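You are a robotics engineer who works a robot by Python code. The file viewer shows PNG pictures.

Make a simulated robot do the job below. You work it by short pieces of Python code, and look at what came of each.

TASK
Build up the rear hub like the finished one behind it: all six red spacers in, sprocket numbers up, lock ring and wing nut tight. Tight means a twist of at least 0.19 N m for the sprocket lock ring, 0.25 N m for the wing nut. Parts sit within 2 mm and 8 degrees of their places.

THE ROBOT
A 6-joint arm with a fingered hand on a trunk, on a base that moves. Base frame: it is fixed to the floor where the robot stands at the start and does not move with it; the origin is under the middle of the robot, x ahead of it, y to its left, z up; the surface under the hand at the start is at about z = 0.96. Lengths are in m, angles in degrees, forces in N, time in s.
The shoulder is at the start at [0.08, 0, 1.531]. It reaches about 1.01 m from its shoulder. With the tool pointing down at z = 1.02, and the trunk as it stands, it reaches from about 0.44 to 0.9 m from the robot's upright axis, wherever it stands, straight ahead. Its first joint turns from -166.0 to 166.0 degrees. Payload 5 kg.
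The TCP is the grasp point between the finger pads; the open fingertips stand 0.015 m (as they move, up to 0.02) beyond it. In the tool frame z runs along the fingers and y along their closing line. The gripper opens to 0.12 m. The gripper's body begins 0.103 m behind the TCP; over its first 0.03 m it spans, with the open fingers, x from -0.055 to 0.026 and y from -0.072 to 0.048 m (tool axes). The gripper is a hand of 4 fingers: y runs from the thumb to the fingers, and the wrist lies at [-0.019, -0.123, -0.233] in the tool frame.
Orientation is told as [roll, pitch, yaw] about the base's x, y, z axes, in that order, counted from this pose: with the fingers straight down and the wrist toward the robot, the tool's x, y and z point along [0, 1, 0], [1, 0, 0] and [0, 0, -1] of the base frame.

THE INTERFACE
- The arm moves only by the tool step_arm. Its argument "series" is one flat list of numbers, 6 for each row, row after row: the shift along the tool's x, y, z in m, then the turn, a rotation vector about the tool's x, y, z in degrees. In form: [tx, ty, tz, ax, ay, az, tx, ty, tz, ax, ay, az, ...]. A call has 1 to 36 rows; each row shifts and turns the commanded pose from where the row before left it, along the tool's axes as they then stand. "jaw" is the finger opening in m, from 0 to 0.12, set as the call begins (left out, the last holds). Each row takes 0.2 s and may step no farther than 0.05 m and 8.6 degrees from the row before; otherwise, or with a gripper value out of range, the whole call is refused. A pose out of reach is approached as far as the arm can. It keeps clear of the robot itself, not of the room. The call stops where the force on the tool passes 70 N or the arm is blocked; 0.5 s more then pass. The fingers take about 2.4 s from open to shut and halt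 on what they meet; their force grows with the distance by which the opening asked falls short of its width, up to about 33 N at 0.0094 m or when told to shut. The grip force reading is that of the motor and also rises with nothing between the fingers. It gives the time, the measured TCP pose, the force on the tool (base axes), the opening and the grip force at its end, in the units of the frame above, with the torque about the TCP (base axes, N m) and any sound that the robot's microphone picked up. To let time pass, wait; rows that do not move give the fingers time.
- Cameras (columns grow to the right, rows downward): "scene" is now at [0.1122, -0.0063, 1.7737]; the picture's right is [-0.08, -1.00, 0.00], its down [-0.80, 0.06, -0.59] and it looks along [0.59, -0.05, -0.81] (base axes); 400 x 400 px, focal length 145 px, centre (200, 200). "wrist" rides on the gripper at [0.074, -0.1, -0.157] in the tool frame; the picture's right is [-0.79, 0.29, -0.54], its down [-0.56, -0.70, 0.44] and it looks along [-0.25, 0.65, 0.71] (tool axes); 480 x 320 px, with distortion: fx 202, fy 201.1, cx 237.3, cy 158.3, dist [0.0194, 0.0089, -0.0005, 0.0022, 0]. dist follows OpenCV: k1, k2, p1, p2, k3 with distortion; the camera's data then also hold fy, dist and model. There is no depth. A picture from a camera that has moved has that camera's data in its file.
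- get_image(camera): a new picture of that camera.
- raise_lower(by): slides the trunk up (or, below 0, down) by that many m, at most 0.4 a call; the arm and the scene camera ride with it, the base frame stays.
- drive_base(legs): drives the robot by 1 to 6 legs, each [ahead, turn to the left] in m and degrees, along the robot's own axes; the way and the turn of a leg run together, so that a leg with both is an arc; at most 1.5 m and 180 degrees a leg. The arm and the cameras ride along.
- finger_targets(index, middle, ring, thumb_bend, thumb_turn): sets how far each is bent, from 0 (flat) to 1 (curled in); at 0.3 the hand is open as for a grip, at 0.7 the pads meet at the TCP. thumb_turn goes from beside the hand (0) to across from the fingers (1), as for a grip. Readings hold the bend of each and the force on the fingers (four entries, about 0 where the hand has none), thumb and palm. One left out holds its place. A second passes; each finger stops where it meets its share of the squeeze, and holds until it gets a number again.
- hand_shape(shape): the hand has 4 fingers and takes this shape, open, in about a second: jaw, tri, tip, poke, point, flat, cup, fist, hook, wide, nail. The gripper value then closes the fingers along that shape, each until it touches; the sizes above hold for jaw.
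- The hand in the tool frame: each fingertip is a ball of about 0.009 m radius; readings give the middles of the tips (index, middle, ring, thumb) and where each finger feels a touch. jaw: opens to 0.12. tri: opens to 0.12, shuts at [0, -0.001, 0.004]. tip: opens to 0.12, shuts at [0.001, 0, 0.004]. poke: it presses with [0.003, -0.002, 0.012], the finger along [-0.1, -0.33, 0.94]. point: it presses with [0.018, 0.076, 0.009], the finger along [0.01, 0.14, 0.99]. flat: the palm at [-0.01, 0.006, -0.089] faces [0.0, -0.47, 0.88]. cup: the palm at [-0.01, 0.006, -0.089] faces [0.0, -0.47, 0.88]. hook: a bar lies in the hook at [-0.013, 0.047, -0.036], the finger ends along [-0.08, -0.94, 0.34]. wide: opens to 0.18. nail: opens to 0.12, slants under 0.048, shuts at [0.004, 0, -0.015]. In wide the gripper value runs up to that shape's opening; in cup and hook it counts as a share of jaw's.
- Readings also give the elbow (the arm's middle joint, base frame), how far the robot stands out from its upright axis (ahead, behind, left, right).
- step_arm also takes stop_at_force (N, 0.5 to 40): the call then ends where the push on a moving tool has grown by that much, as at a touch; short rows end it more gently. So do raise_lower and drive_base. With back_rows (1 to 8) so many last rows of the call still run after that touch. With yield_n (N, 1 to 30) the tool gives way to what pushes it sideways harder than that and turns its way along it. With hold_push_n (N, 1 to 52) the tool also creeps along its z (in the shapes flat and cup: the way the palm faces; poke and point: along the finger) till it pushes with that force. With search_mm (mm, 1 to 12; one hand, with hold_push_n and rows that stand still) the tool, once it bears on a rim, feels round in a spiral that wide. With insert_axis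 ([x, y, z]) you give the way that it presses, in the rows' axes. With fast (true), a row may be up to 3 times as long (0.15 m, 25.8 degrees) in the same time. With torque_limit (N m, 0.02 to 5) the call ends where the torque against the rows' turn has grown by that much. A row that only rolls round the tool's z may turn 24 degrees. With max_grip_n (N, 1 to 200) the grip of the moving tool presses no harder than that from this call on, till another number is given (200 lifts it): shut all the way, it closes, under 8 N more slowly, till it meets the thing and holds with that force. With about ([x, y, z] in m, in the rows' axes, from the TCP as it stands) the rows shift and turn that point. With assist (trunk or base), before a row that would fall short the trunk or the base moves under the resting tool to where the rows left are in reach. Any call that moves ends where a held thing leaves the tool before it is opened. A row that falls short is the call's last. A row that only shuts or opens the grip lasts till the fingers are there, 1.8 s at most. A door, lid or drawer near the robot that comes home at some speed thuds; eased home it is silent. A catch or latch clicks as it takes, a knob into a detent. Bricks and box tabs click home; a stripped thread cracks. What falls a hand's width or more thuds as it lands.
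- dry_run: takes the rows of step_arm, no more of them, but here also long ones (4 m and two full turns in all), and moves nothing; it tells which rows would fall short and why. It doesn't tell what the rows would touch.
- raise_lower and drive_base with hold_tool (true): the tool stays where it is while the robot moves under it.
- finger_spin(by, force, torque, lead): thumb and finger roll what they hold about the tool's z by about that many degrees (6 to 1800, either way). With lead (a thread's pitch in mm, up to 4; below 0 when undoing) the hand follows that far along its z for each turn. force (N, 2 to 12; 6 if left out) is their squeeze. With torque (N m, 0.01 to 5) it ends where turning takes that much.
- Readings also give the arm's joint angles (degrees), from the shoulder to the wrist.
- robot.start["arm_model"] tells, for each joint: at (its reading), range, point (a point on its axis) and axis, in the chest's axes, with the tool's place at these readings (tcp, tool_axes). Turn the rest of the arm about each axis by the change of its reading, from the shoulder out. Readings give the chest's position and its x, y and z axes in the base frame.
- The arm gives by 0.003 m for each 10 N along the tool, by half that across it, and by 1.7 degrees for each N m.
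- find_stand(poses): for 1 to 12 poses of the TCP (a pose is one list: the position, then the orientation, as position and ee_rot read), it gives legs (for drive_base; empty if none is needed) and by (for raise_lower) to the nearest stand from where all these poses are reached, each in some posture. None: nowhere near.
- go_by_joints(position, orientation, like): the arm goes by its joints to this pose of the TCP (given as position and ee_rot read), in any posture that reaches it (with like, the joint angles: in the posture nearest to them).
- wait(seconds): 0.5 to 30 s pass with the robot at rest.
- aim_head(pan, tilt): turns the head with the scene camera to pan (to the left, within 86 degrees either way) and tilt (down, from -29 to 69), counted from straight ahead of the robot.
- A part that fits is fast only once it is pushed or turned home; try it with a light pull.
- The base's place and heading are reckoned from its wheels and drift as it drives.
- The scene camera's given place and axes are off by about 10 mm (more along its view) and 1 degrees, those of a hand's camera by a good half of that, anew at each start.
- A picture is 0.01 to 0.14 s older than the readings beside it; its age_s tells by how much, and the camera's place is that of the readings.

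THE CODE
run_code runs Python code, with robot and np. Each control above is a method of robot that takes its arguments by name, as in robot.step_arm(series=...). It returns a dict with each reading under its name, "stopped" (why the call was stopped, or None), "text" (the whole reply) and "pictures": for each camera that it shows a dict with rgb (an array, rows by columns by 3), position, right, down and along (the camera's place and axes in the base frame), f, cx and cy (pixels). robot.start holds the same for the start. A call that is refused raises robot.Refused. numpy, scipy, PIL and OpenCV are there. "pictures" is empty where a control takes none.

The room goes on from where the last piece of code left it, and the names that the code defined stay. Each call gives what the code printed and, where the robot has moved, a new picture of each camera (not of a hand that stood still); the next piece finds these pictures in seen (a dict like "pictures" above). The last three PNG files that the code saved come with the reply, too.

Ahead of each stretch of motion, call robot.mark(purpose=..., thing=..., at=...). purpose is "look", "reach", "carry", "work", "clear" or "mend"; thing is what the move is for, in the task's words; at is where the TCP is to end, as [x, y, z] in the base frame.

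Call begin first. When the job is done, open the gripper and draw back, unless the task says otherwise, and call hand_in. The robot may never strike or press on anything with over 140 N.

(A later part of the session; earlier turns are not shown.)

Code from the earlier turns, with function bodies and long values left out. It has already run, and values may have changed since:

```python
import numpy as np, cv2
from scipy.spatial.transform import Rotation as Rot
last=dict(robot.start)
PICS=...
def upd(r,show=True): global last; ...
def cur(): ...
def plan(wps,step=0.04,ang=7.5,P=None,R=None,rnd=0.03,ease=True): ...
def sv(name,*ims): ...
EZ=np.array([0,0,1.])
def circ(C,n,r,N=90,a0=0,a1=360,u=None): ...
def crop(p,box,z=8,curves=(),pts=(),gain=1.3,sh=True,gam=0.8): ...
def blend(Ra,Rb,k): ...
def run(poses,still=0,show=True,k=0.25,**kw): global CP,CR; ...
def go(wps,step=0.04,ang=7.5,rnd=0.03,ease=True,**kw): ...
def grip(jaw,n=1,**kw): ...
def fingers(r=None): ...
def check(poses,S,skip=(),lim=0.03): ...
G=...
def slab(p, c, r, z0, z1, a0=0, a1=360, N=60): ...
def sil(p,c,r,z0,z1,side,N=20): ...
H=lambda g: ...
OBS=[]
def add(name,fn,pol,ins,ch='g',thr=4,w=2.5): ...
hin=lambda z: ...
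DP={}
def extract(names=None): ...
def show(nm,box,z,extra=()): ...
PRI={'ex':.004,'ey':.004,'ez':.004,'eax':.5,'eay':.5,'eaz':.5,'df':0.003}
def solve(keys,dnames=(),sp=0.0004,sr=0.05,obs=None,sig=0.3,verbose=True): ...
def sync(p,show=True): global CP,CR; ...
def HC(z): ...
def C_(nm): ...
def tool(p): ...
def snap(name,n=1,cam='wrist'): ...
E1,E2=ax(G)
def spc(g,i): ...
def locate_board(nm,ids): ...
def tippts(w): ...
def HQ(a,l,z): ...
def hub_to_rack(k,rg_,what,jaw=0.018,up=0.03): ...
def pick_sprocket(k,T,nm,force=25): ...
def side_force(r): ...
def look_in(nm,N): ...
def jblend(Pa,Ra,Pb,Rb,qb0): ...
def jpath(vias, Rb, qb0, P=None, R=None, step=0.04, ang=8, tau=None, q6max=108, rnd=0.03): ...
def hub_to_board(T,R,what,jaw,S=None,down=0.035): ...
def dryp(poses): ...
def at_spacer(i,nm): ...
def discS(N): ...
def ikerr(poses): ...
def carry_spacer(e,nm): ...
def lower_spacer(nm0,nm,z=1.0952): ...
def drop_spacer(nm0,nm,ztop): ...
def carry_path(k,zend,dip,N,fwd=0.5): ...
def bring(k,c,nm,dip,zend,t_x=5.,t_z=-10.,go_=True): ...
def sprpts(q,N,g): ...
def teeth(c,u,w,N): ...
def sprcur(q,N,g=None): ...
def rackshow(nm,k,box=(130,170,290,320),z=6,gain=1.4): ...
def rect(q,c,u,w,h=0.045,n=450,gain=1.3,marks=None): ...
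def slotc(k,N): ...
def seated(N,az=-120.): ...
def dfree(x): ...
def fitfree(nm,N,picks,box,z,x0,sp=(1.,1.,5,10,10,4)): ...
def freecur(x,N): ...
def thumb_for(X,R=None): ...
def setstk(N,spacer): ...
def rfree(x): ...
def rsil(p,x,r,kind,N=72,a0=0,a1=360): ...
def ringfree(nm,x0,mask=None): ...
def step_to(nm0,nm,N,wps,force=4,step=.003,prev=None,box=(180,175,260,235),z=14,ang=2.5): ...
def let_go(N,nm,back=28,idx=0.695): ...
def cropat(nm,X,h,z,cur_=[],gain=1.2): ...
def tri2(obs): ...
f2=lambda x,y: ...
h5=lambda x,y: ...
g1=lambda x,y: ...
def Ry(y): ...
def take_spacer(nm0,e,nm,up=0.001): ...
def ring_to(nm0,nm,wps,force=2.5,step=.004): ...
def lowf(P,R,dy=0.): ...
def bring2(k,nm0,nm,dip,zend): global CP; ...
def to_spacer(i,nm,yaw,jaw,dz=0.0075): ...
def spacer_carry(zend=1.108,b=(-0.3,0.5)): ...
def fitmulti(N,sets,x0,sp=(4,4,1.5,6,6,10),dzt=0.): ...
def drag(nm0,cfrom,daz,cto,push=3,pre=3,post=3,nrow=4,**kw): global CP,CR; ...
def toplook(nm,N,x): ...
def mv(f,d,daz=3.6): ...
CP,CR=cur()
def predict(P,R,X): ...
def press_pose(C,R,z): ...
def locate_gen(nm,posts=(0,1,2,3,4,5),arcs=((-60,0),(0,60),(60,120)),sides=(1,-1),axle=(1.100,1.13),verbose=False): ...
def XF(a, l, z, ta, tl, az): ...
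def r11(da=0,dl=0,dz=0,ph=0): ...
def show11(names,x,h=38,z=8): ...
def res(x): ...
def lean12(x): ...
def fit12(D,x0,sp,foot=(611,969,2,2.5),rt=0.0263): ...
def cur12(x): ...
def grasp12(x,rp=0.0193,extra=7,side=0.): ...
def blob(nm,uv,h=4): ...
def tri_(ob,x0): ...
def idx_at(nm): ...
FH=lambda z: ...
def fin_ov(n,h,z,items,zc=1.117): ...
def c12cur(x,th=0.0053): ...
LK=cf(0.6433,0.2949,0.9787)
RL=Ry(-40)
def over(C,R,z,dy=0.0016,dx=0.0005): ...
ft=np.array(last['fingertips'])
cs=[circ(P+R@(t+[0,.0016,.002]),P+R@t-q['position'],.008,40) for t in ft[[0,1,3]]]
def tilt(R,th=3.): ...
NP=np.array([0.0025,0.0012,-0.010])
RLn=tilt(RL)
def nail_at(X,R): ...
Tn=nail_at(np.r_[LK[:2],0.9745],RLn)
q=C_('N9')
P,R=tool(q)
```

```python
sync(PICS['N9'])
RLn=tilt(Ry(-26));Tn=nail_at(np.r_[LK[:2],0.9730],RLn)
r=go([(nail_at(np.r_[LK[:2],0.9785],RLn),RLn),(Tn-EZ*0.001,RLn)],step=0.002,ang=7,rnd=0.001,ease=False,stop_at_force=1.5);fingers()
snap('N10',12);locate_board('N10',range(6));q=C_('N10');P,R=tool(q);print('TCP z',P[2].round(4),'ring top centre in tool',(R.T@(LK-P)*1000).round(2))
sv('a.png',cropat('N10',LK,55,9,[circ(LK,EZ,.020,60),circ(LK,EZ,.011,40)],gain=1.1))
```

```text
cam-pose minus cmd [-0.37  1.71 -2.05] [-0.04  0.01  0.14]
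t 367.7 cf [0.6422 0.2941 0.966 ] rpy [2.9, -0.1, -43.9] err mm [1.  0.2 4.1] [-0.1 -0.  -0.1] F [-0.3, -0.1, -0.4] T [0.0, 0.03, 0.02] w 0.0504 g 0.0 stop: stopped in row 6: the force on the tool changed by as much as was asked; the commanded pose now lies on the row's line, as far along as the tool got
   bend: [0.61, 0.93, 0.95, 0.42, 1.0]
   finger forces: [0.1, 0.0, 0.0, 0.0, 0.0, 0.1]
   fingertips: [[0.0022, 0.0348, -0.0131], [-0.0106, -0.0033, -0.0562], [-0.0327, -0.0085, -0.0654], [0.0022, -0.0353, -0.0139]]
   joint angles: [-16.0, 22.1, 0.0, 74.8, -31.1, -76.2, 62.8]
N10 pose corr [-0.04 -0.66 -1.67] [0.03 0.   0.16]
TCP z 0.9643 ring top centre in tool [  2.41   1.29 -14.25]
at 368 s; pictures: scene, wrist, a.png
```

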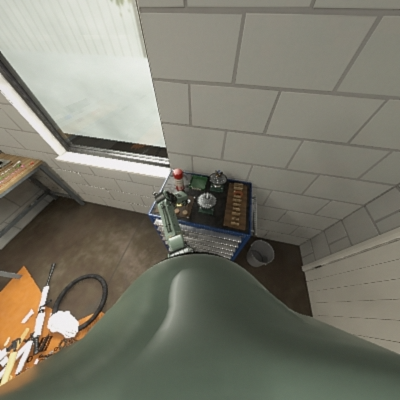

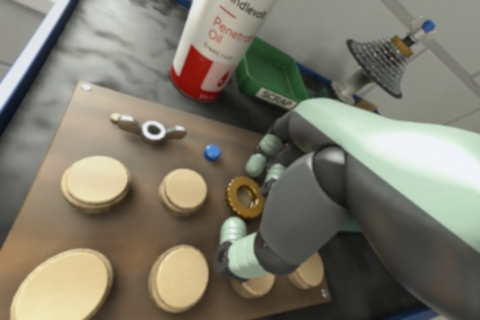

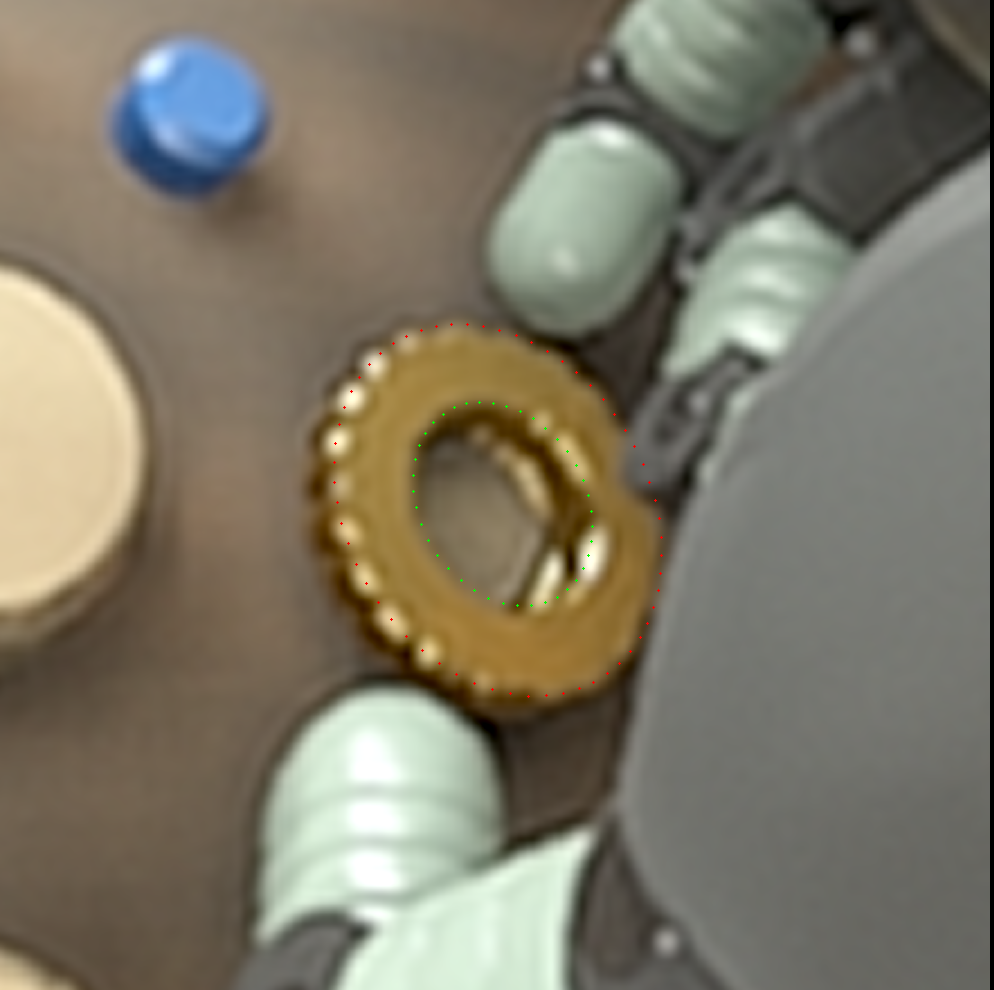

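```python
sync(PICS['N10'])
r=grip(0.0,n=3,max_grip_n=10);fingers()
ft=np.array(last['fingertips'])
if ft[0,1]-ft[3,1]>0.048:
    robot.mark(purpose='carry',thing='lock ring',at=list(HC(1.097)))
    r=run(plan([(CP+EZ*0.024,CR)],0.008,P=CP,R=CR,ease=False));fingers()
snap('N11',14);locate_board('N11',range(6));q=C_('N11');P,R=tool(q)
cl=P+R@np.array([0.0024,0.0013,-0.0142])
BL=(210,165,280,230)
sv('a.png',crop(q,BL,15,[circ(cl,EZ,.020,60),circ(cl,EZ,.011,40)],gain=1.1))
```

```text
cam-pose minus cmd [-0.83  0.07 -1.65] [0.07 0.04 0.  ]
t 369.8 cf [0.6423 0.294  0.9665] rpy [2.9, -0.1, -43.9] err mm [ 0.8 -0.2  2.2] [-0.1 -0.  -0. ] F [0.6, -0.2, 0.3] T [0.0, 0.0, 0.04] w 0.0332 g 4.6 stop: None
   bend: [0.71, 0.99, 1.0, 0.48, 1.0]
   finger forces: [5.9, 0.1, 0.0, 0.0, 5.8, 0.0]
   fingertips: [[0.0039, 0.0251, -0.0144], [-0.0113, -0.0041, -0.0669], [-0.0338, -0.0064, -0.0749], [0.0022, -0.0286, -0.0164]]
   touch: [[0.0022, 0.0184, -0.0151], -, -, [0.0014, -0.0202, -0.0127]]
   joint angles: [-15.9, 22.2, 0.0, 74.8, -31.1, -76.3, 62.8]
t 371.0 cf [0.6429 0.2926 0.9906] rpy [2.9, -0.1, -43.9] err mm [ 1.  -1.8  2.3] [-0.1 -0.  -0. ] F [-0.5, 0.1, -1.0] T [-0.02, 0.0, 0.03] w 0.0332 g 4.7 stop: None
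   bend: [0.71, 0.99, 1.0, 0.48, 1.0]
   finger forces: [5.3, 0.0, 0.0, 0.0, 5.2, 0.0]
   fingertips: [[0.0039, 0.0251, -0.0144], [-0.0113, -0.0041, -0.0669], [-0.0338, -0.0064, -0.0749], [0.0022, -0.0286, -0.0164]]
   touch: [[0.0021, 0.0193, -0.015], -, -, [0.0007, -0.0195, -0.0133]]
   joint angles: [-15.9, 22.2, 0.0, 78.9, -30.7, -79.7, 60.6]
N11 pose corr [-0.61  0.52 -0.84] [0.03 0.03 0.13]
at 371 s; pictures: scene, wrist, a.png
```

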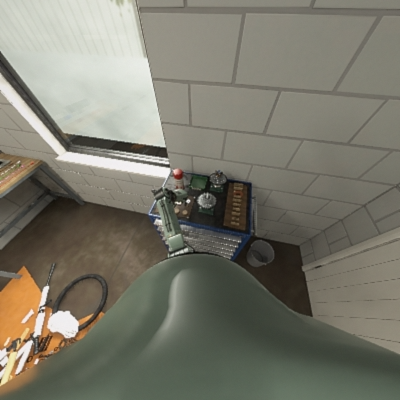

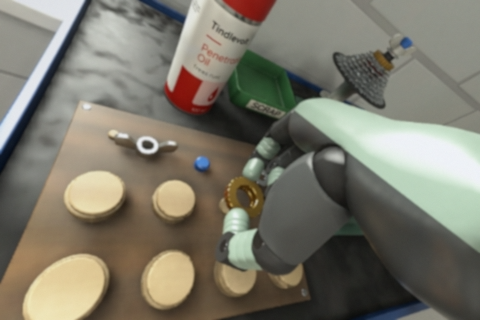

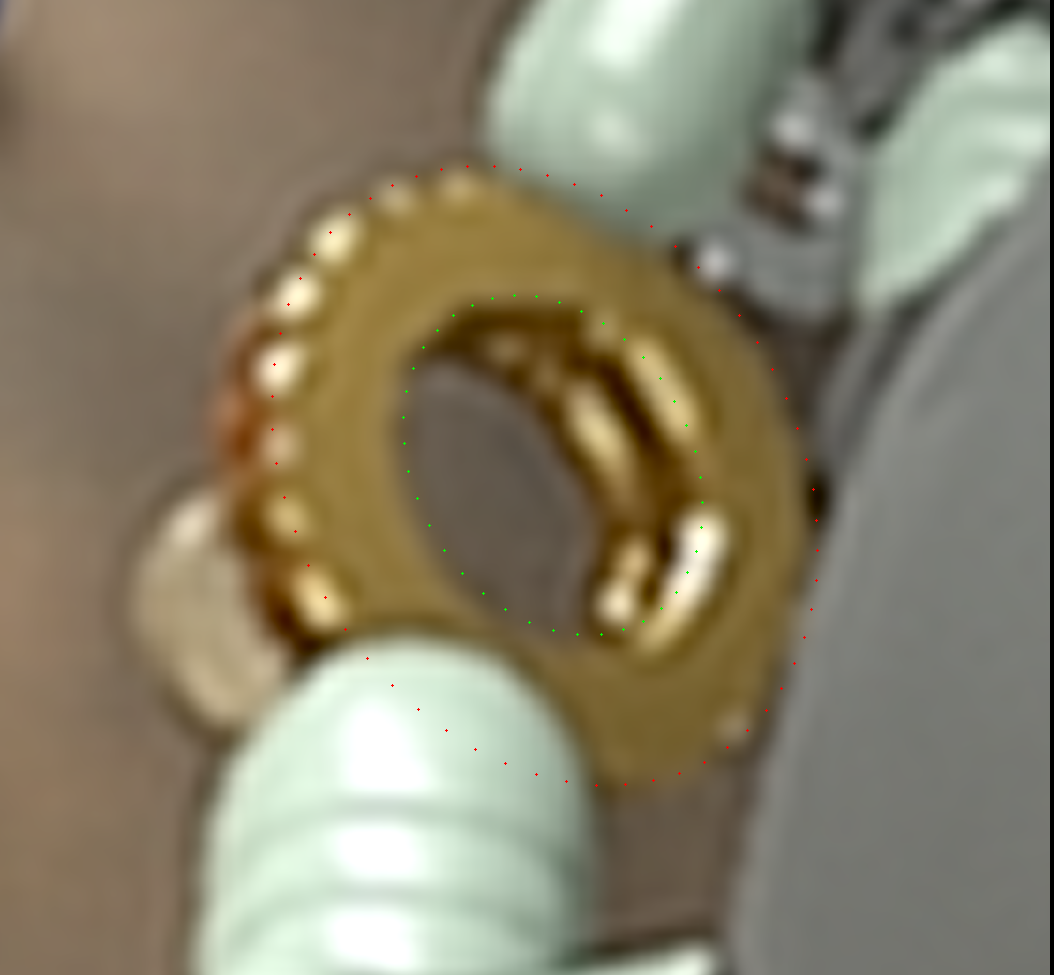

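```python
sync(PICS['N11'])
LC=np.array([0.0024,0.0007,-0.0142])
def hold_at(X,R,c=None): return np.array(X)-R@(LC if c is None else c),R
RH_=tilt(Ry(30))
P1,_=hold_at(HQ(-0.3,0.5,1.160),RH_);a=CP.copy();d=(P1-a)*[1,1,0];d/=np.linalg.norm(d)
poses=plan([(a+EZ*0.10+d*0.02,blend(CR,RH_,0.25)),(P1-d*0.07+EZ*0.006,blend(CR,RH_,0.85)),(P1,RH_)],0.035,8,P=a,R=CR,rnd=0.025)
n=len(poses)
poses+=plan([hold_at(HQ(-0.3,0.5,1.1155),RH_)],0.015,P=P1,R=RH_)
SN=np.array([[0.003,0.026,-0.014,.0095],[0.002,-0.028,-0.015,.0095],[0.002,-0.06,-0.028,.014],[0.003,0.048,-0.03,.011],[-0.011,0.005,-0.040,.0095],[-0.033,0.005,-0.047,.0095]]+[list(p)+[.002] for p in circ(LC+[0,0,.006],EZ,.02,12)]+[list(p)+[.001] for p in circ(LC+[0,0,.0122],EZ,.0135,12)]+tippts(0.04)[-12:-8].tolist())
check(poses[:n],SN,skip=('board',));e,mq=ikerr(poses);print(e,mq)
if e<0.5 and mq<114.3:
    r=run(poses);fingers()
    snap('O1',16);locate_gen('O1',sides=(-1,),axle=(1.118,1.13),arcs=((-120,-60),(-60,0),(0,60),(60,120)),verbose=True);q=C_('O1');P,R=tool(q)
    cl=P+R@LC;print('ring',((cl-HC(cl[2]))@np.c_[E1,E2]*1000).round(2),cl[2].round(4))
    sv('a.png',crop(q,(205,160,285,235),13,[circ(cl,EZ,.020,60),circ(cl,EZ,.011,40),circ(HC(1.137),EZ,.0048,30),seated(12)[0]],gain=1.1))
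```

```text
cam-pose minus cmd [-0.75 -0.43  0.3 ] [-0.    0.01 -0.01]
rows 11 near: {'hub': (0.017, 10)} ik err 0.0 q end [ 19.  23.   0. 106.  21. -96. -22.] max dq [ 5.  1.  0.  6.  7.  3. 10.]
1.8174831008774387e-11 96.18216409694647
t 374.5 cf [0.6517 0.1007 1.104 ] rpy [3.1, -0.2, 12.2] err mm [ 0.5 -1.5  2.8] [ 0.1 -0.2  0. ] F [-0.2, 0.2, 0.3] T [0.02, 0.02, -0.01] w 0.0321 g 4.4 stop: None
   bend: [0.71, 0.99, 1.0, 0.48, 1.0]
   finger forces: [5.5, 0.0, 0.0, 0.1, 5.3, 0.1]
   fingertips: [[0.0025, 0.0251, -0.0137], [-0.0111, -0.0035, -0.0673], [-0.0325, -0.0059, -0.076], [0.0022, -0.0286, -0.0164]]
   touch: [[0.0022, 0.0189, -0.0142], -, -, [0.0008, -0.0211, -0.0123]]
   joint angles: [19.3, 20.0, 0.0, 101.8, 20.6, -90.0, -24.5]
cost 35.3 
O1 [ 0.2  -0.3  -1.09] [-0.047  0.02   0.017]
[('O1', -0.36, 0.24), ('O1', -0.89, 0.26), ('O1', 0.1, 0.59), ('O1', -0.0, 0.49), ('O1', -0.1, 1.42), ('O1', -0.3, 0.61), ('O1', -0.3, 0.31), ('O1', -0.3, 0.25), ('O1', -0.25, 0.39), ('O1', -0.29, 0.19), ('O1', -0.39, 0.36)]
O1 pose corr [ 0.2  -0.3  -1.09] [-0.05  0.02  0.02]
ring [ 0.86 -0.39] 1.117
at 374 s; pictures: scene, wrist, a.png
```

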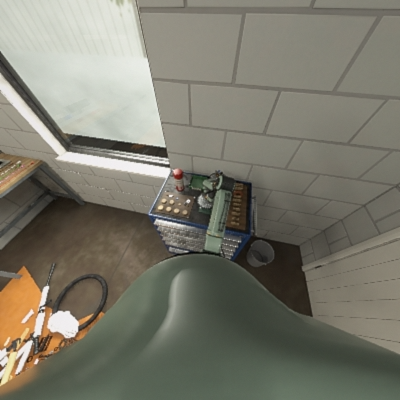

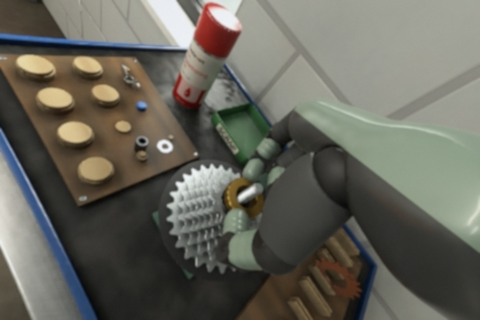

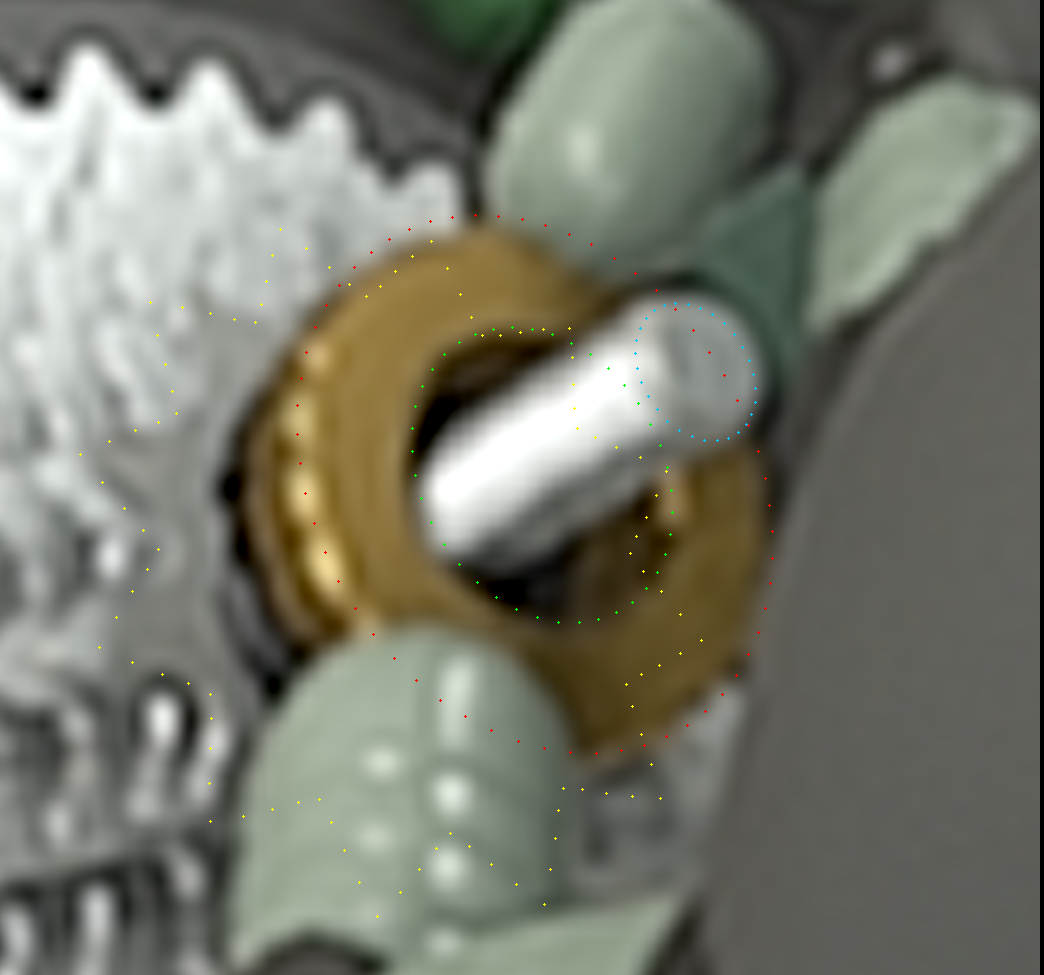

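```python
def lock_top(nm,sides=(1,-1),axle=(1.122,1.131)):
    OBS.clear()
    for sd in sides: add(nm,lambda p,g,sd=sd:sil(p,H(g),g['r4'],axle[0],axle[1],sd),-1,lambda g:np.r_[H(g),1.125],w=2)
    add(nm,lambda p,g:slab(p,H(g),g['r4'],g['z4']-.001,g['z4'],95,265,16),0,hin('z4'),thr=3,w=2)
    for o in OBS:o['wt']=1.5
    for a0,a1 in ((-120,-60),(-60,0),(0,60)): add(nm,lambda p,g,a0=a0,a1=a1:slab(p,H(g),g['rg'],g['zg']-.002,g['zg'],a0,a1,22),0,hin('zg'),thr=1.5,w=2.5)
    for i in range(6): add(nm,lambda p,g,i=i:circ(np.r_[spc(g,i),g['spz']],EZ,g['spr'],30),-1,lambda g,i=i:np.r_[spc(g,i),0.981],lambda im:im[...,1],4,2)
    for it in range(3): extract();solve([],[nm],sp=0.0009,sr=0.1,verbose=False)
    print(nm,'pose corr',(DP[nm][:3]*1000).round(2),DP[nm][3:].round(2))
LC=np.array([0.0024,0.0001,-0.0142])
lock_top('O1');P,R=tool(C_('O1'));cl=P+R@LC;print('ring',((cl-HC(cl[2]))@np.c_[E1,E2]*1000).round(2))
sync(PICS['O1'])
r=go([hold_at(HQ(0,0.2,1.1125),RH_),hold_at(HQ(0,0.2,1.105),RH_)],step=0.0015,rnd=0.001,ease=False,stop_at_force=2);fingers()
snap('O2',16);lock_top('O2',axle=(1.116,1.131));q=C_('O2');P,R=tool(q)
cl=P+R@LC;print('ring',((cl-HC(cl[2]))@np.c_[E1,E2]*1000).round(2),cl[2].round(4))
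sv('a.png',crop(q,(205,160,285,235),13,[circ(cl,EZ,.020,60),circ(cl,EZ,.011,40),circ(HC(1.137),EZ,.0048,30),seated(12)[0]],gain=1.1))
```

```text
O1 pose corr [ 0.07 -0.4  -0.93] [-0.05  0.01  0.01]
ring [ 0.25 -0.84]
cam-pose minus cmd [ 0.6  -0.92  0.98] [ 0.04 -0.   -0.01]
t 375.6 cf [0.6513 0.1023 1.0998] rpy [3.1, -0.1, 12.2] err mm [-0.2  0.4  9.1] [ 0.1 -0.1  0. ] F [-1.8, 1.8, -0.7] T [-0.05, -0.01, 0.03] w 0.0329 g 5.1 stop: stopped in row 3: the force on the tool changed by as much as was asked; the commanded pose now lies on the row's line, as far along as the tool got
   bend: [0.71, 1.0, 1.0, 0.48, 1.0]
   finger forces: [6.8, 0.1, 0.1, 0.1, 8.7, 0.0]
   fingertips: [[0.0036, 0.0248, -0.0136], [-0.0111, -0.0035, -0.0673], [-0.0325, -0.0059, -0.076], [0.0043, -0.0279, -0.0163]]
   touch: [[0.0018, 0.0188, -0.0129], -, -, [0.0008, -0.0205, -0.0116]]
   joint angles: [19.2, 19.8, 0.0, 101.5, 20.6, -89.6, -24.6]
O2 pose corr [-1.53 -1.06  0.73] [-0.01  0.08  0.08]
ring [-0.2  -0.68] 1.1137
at 376 s; pictures: scene, wrist, a.png
```

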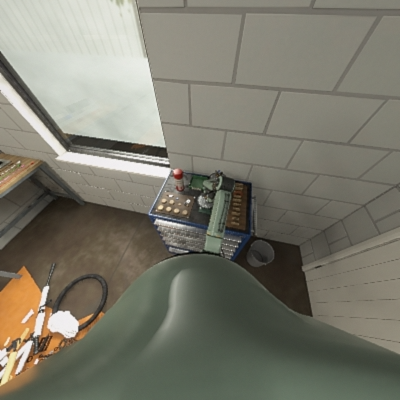

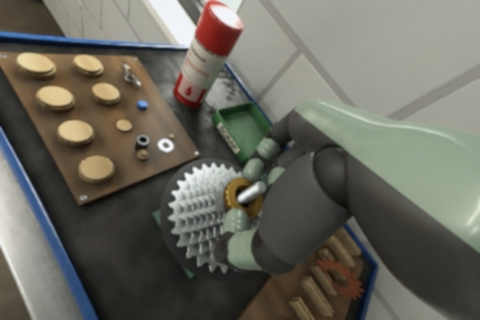

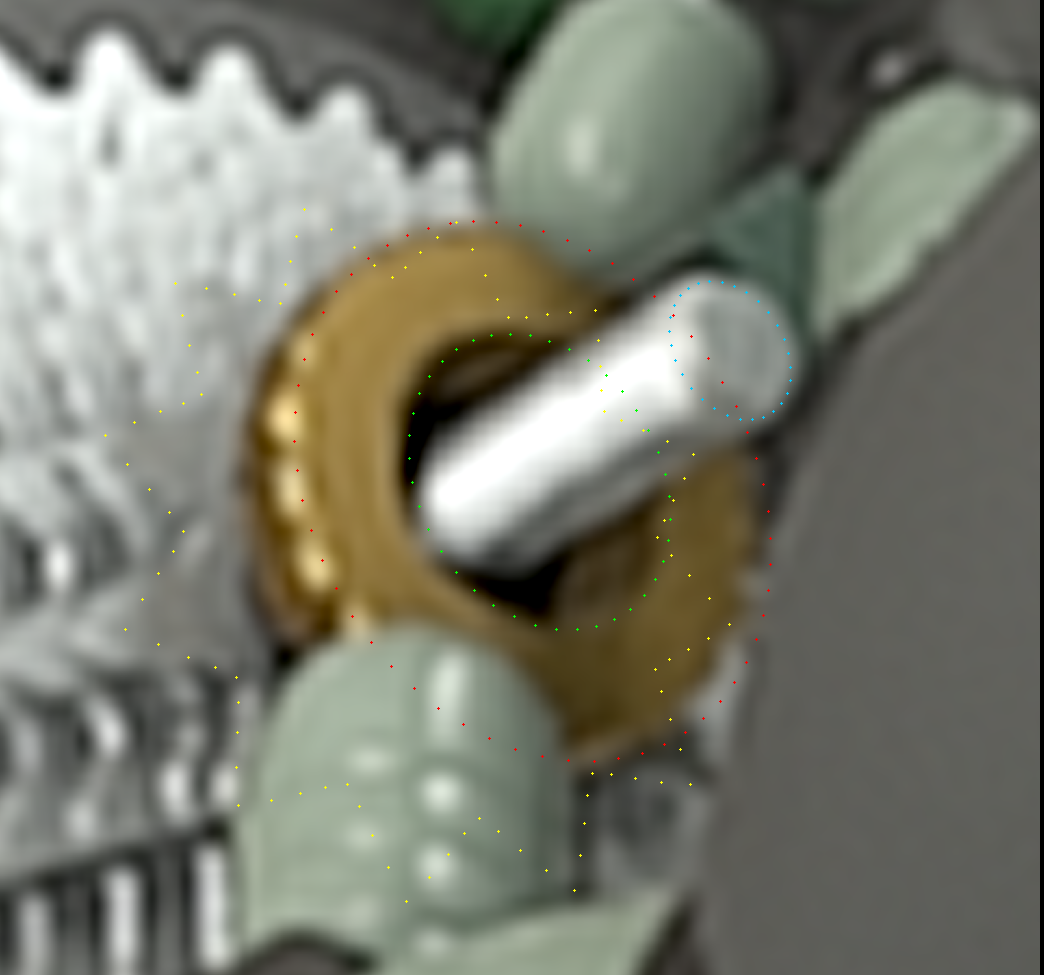

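```python
sync(PICS['O2'])
dv=np.array([-0.7,0.7,0])*0.0012
r=run([(CP+dv*.5,CR),(CP+dv,CR)],still=4,hold_push_n=2.5);print(r['text'][:260]);fingers()
snap('O3',16);lock_top('O3',axle=(1.116,1.131));q=C_('O3');P,R=tool(q)
cl=P+R@LC;print('ring',((cl-HC(cl[2]))@np.c_[E1,E2]*1000).round(2),cl[2].round(4))
BO=(210,160,285,230)
def lockov(nm,zs,B=BO,z=8):
    ims=[crop(C_(nm),B,z,[circ(HC(zz),EZ,.0197,60),circ(HC(zz),EZ,.0112,40),circ(HC(zz-.006),EZ,.020,60)],gain=1.1) for zz in zs]
    return np.vstack([np.hstack(ims[:2]),np.hstack(ims[2:])]) if len(zs)==4 else np.hstack(ims)
sv('a.png',lockov('O3',[1.113,1.111,1.109,1.107]))
```

```text
cam-pose minus cmd [-0.23 -1.17 -0.44] [-0.03  0.06 -0.02]
t 377.3 cf [0.6504 0.1026 1.1003] rpy [3.1, -0.1, 12.1] err mm [0.3 0.8 0.9] [ 0.  -0.1 -0.1] F [0.6, 0.1, 1.8] T [-0.04, 0.03, -0.04] w 0.0325 g 9.8 stop: None
clock: 377.3
position: [0.6506, -0.1012, 1.1003]
ee_rot: [3.1, -0.1, 12.1]
ft_force: [0.6, 0.1, 1.8]
mean force: [-0.9, -0.18, 2.41]
ft_torque: [-0.04, 0.03, -0.04]
width: 0.0325
gripper_force: 9.8
shape: nail
bend: [0.71, 1.0, 1.0, 0.48, 1.0]
finger forces: [
   bend: [0.71, 1.0, 1.0, 0.48, 1.0]
   finger forces: [9.5, 0.1, 0.0, 0.0, 10.0, 0.0]
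   fingertips: [[0.0025, 0.0258, -0.0143], [-0.0114, -0.0037, -0.0691], [-0.0337, -0.0054, -0.0774], [0.0035, -0.0273, -0.0156]]
   touch: [[0.0016, 0.0194, -0.0136], -, -, [0.0004, -0.0202, -0.0107]]
   joint angles: [19.2, 19.6, 0.0, 101.7, 20.5, -89.6, -24.5]
O3 pose corr [-0.84 -0.58 -0.16] [-0.05  0.06  0.03]
ring [-1.14 -0.36] 1.1138
at 377 s; pictures: scene, wrist, a.png
```

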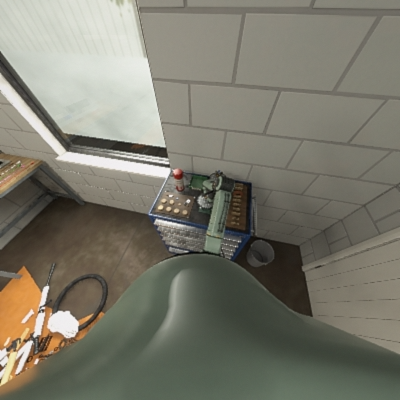

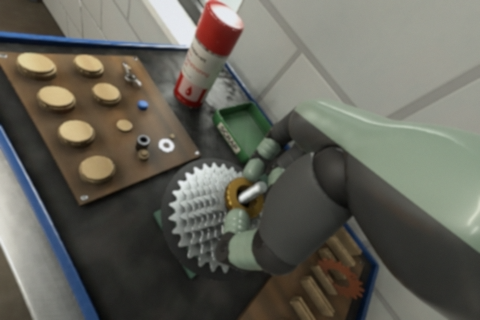

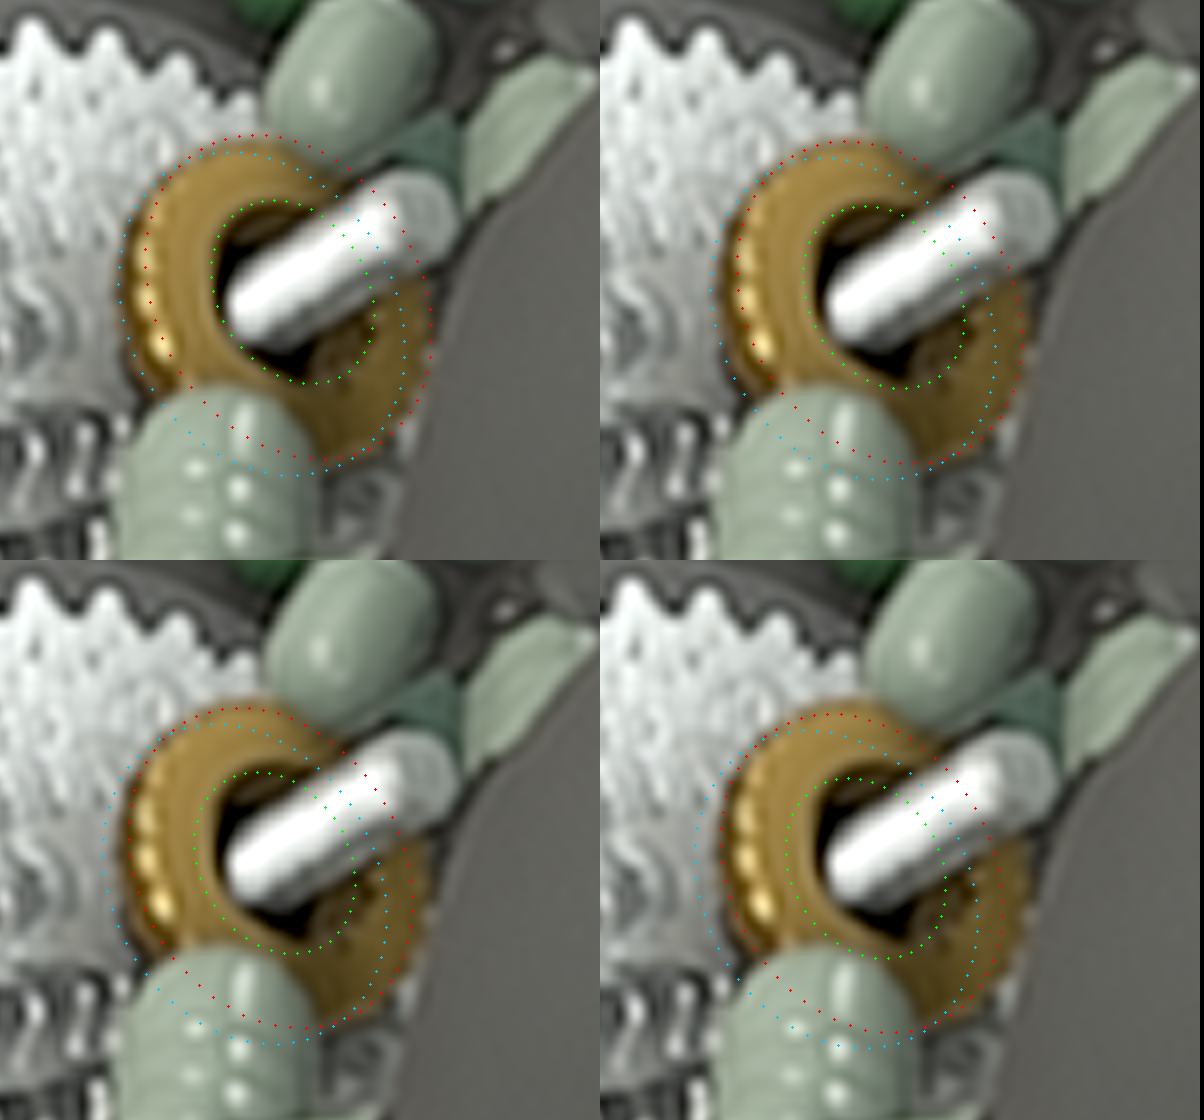

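```python
robot.mark(purpose='work',thing='lock ring',at=list(cur()[0]-EZ*0.005))
r=upd(robot.finger_spin(by=360,force=6,torque=0.1,lead=1.0));print(r['text'])
CP,CR=cur()
snap('O4',16);lock_top('O4',axle=(1.116,1.131));q=C_('O4');P,R=tool(q);print('TCP z',P[2].round(4))
sv('a.png',lockov('O4',[1.113,1.1115,1.110,1.1085]))
```

```text
t 403.8 P [0.6508, -0.1021, 1.0978] rpy [3.3, -0.3, 12.1] F [0.2, -0.8, -0.7] T [0.02, 0.02, 0.03] w 0.041 g 0.0 stop: None
clock: 403.8
position: [0.6508, -0.1021, 1.0978]
ee_rot: [3.3, -0.3, 12.1]
ft_force: [0.2, -0.8, -0.7]
ft_torque: [0.02, 0.02, 0.03]
width: 0.041
gripper_force: 0.0
shape: nail
bend: [0.67, 0.95, 0.98, 0.48, 1.0]
finger forces: [0.0, 0.4, 0.1, 0.0, 0.0, 0.1]
fingertips: [[0.0082, 0.0305, -0.0141], [-0.0112, -0.0027, -0.06], [-0.0341, -0.0064, -0.0707], [-0.002, -0.0314, -0.0155]]
touch: [-, [-0.0028, -0.0007, -0.0399], -, -]
joint angles: [19.2, 19.5, 0.0, 101.5, 20.6, -89.2, -24.6]
elbow: [0.2424, -0.0576, 1.1857]
trunk travel left (down, up): [-0.837, 0.003]
robot x, y, heading: [0.0015, -0.0032, 0.1]
stands out: [0.727, 0.296, 0.338, 0.338]
chest position: [0.0012, 0.0007, 1.5581]
chest axes: [[1.0, 0.0002, -0.0001], [-0.0002, 1.0, 0.0001], [0.0001, -0.0001, 1.0]]
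head pan, tilt: [-4.4, 53.8]
fingers rolled: 357.0
strokes: 13
O4 pose corr [ 0.15 -1.33 -0.33] [-0.07  0.01  0.01]
TCP z 1.0974
at 404 s; pictures: scene, wrist, a.png
```

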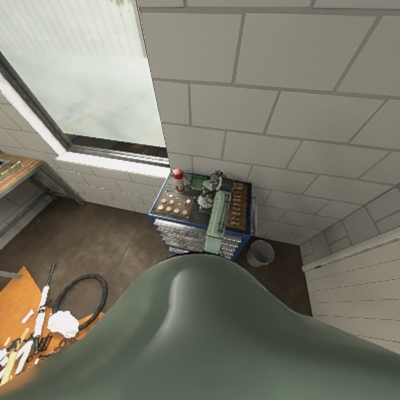

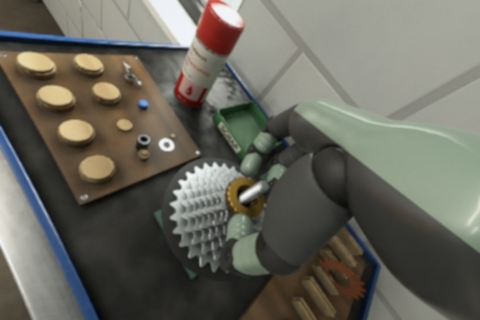

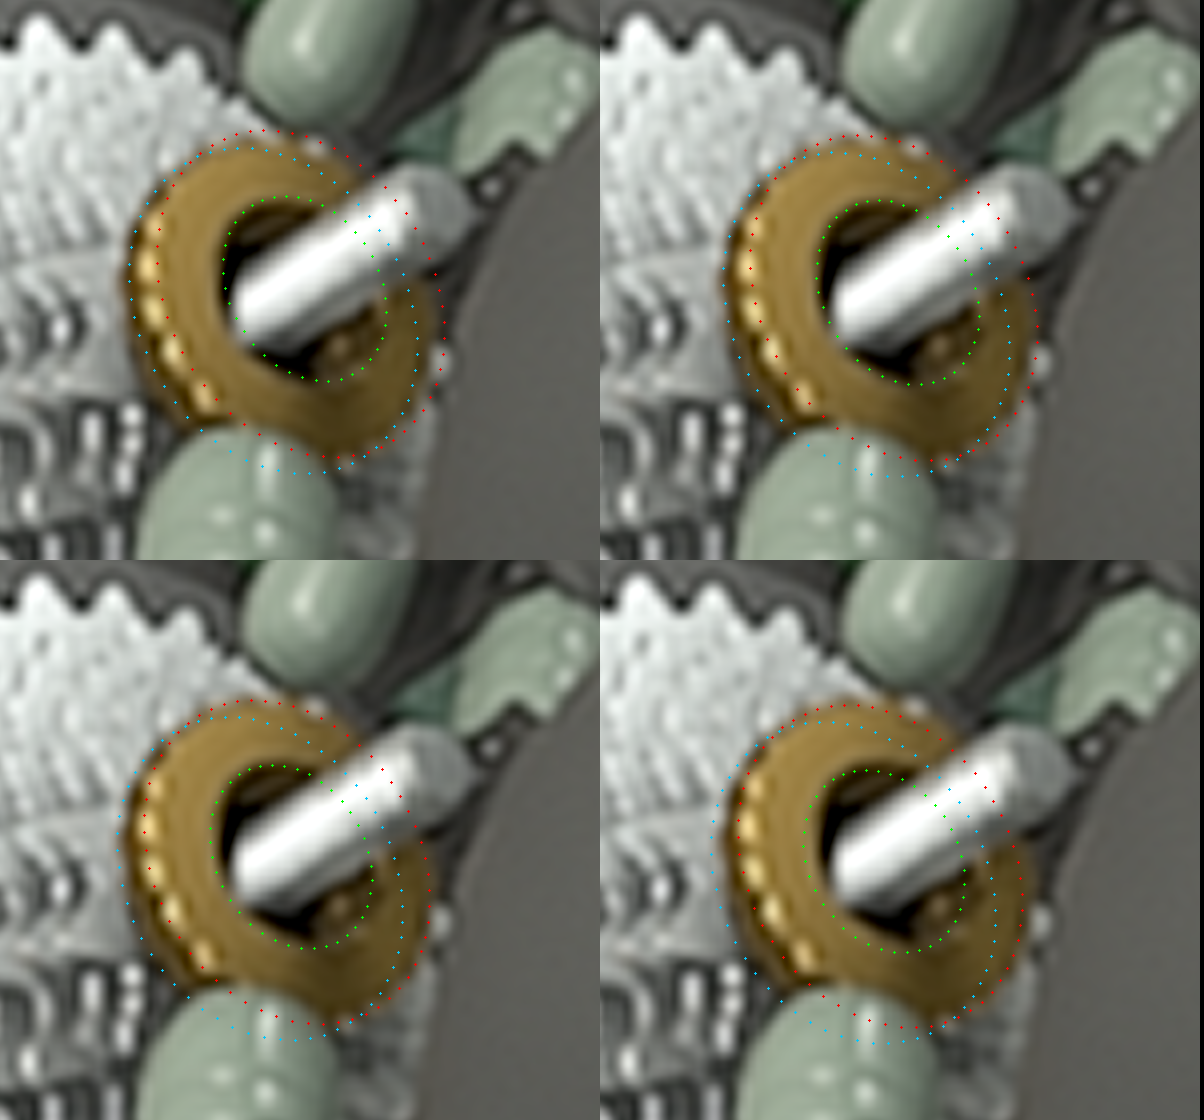

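```python
gold=lambda im:(im[...,0]-im[...,2])/(im[...,0]+im[...,2]+30)*200
def lockz(nm,z0):
    OBS.clear();G['lz']=z0;G['lr']=0.0199;G['lb']=0.0112;PRI['lr']=0.0003;PRI['lz']=0.01;PRI['lb']=0.0003
    ins=lambda g:np.r_[H(g),g['lz']-.002]
    for a0,a1 in((-100,-50),(-50,15),(95,150)):
        add(nm,lambda p,g,a0=a0,a1=a1:slab(p,H(g),g['lr'],g['lz']-.0055,g['lz']-.0007,a0,a1,24),-1,ins,gold,3,2.5)
    add(nm,lambda p,g:slab(p,H(g),g['lb'],g['lz'],g['lz'],-90,-20,16),1,ins,lambda im:im[...,0],3,2.0)
    for it in range(3): extract();solve(['lz','lr'],verbose=it==2)
    return G['lz']
try:
    for nm in ('O3','O4'): lockz(nm,1.1118)
    sv('a.png',show('O4',BO,12))
except Exception as e:
    import traceback;traceback.print_exc()
```

```text
cost 0.0 lz=0.0000(0.0100) lr=0.0000(0.0003)
[]
cost 0.0 lz=0.0000(0.0100) lr=0.0000(0.0003)
[]
at 404 s; pictures: a.png
```

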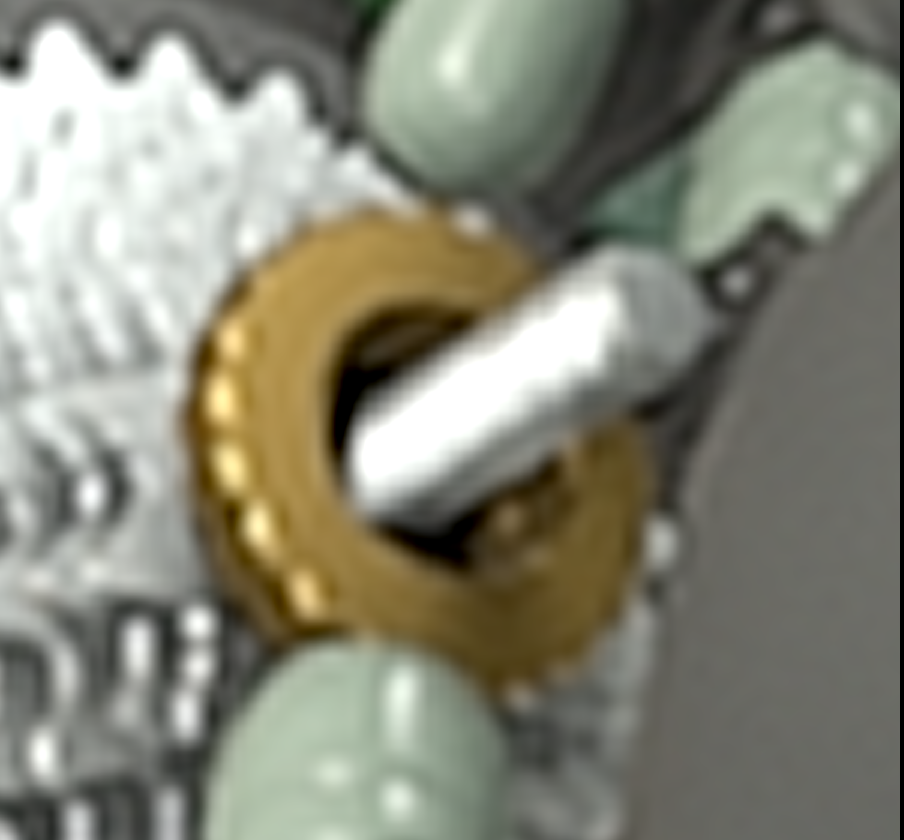

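```python
for k in('lz','lr','lb'): PRI.pop(k,None)
def lockz(nm,z0,arcs=((-100,-50),(-50,15),(95,150))):
    OBS.clear();G['dlz']=0.;G['dlr']=0.;PRI['dlr']=0.0004;PRI['dlz']=0.01
    ins=lambda g:np.r_[H(g),z0-.002]
    for a0,a1 in arcs:
        add(nm,lambda p,g,a0=a0,a1=a1:slab(p,H(g),0.0199+g['dlr'],z0+g['dlz']-.0055,z0+g['dlz']-.0007,a0,a1,24),-1,ins,gold,3,2.5)
    add(nm,lambda p,g:slab(p,H(g),0.0112,z0+g['dlz'],z0+g['dlz'],-90,-20,16),1,ins,lambda im:im[...,0],3,2.0)
    for it in range(3): extract();solve(['dlz','dlr'],verbose=it==2)
    print(nm,'lock ring top',round(z0+G['dlz'],4));return z0+G['dlz']
for nm in ('O3','O4'): lockz(nm,1.1118)
sv('a.png',show('O4',BO,12))
```

```text
cost 8.6 dlz=0.0009(0.0003) dlr=-0.0003(0.0001)
[('O3', 0.0, 0.2), ('O3', -0.1, 0.92), ('O3', 0.2, 0.51), ('O3', 0.2, 0.2)]
O3 lock ring top 1.1127
cost 6.5 dlz=-0.0009(0.0002) dlr=-0.0004(0.0001)
[('O4', -0.1, 0.12), ('O4', -0.1, 0.73), ('O4', 0.2, 0.16), ('O4', 0.2, 0.3)]
O4 lock ring top 1.1109
at 404 s; pictures: a.png
```

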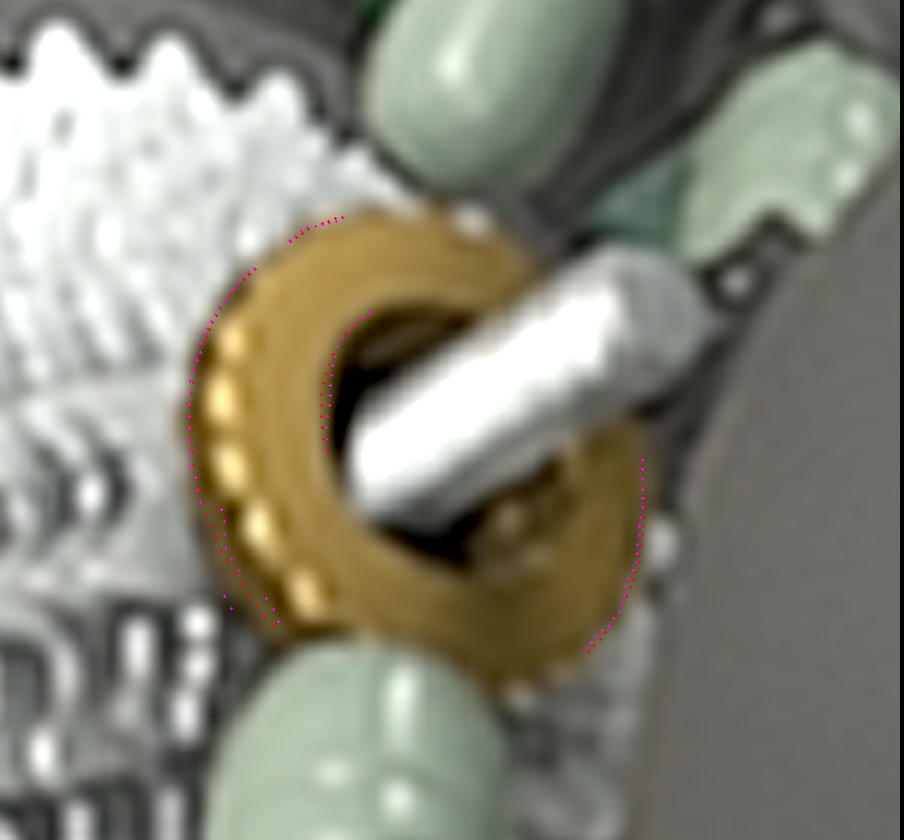

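```python
r=upd(robot.finger_spin(by=720,force=6,torque=0.1,lead=1.3));fingers();print([l for l in r['text'].split('\n') if any(w in l for w in('rolled','strokes','stop','why','torque'))])
CP,CR=cur()
snap('O5',16);lock_top('O5',axle=(1.114,1.131));q=C_('O5');P,R=tool(q);print('TCP',(P-HC(P[2]))@np.c_[E1,E2]*1000,P[2].round(4))
lockz('O5',1.1075);sv('a.png',show('O5',BO,12))
```

```text
t 453.4 P [0.6511, -0.1018, 1.096] rpy [3.3, -0.3, 12.1] F [0.0, 0.0, -0.1] T [-0.02, -0.02, -0.05] w 0.0425 g 0.1 stop: the twist at the wrist rose to the torque asked for
   bend: [0.66, 0.95, 0.97, 0.48, 1.0]
   finger forces: [0.0, 0.3, 0.1, 0.0, 0.1, 0.0]
   fingertips: [[0.005, 0.031, -0.0148], [-0.0102, -0.0032, -0.0595], [-0.0332, -0.0069, -0.07], [0.0013, -0.0314, -0.017]]
   touch: [-, [-0.0023, 0.0, -0.0394], -, -]
   joint angles: [19.2, 19.3, 0.0, 101.3, 20.6, -88.9, -24.8]
   fingers rolled: 709.0
['ft_torque: [-0.02, -0.02, -0.05]', 'fingers rolled: 709.0', 'strokes: 24', 'stopped: the twist at the wrist rose to the torque asked for']
O5 pose corr [-0.9   0.07 -0.51] [-0.02  0.03 -0.04]
TCP [-0.0499 -1.529 ] 1.0942
cost 5.7 dlz=0.0006(0.0002) dlr=-0.0004(0.0001)
[('O5', 0.0, 0.12), ('O5', 0.0, 0.43), ('O5', 0.25, 0.5), ('O5', 0.2, 0.26)]
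O5 lock ring top 1.1081
at 453 s; pictures: scene, wrist, a.png
```

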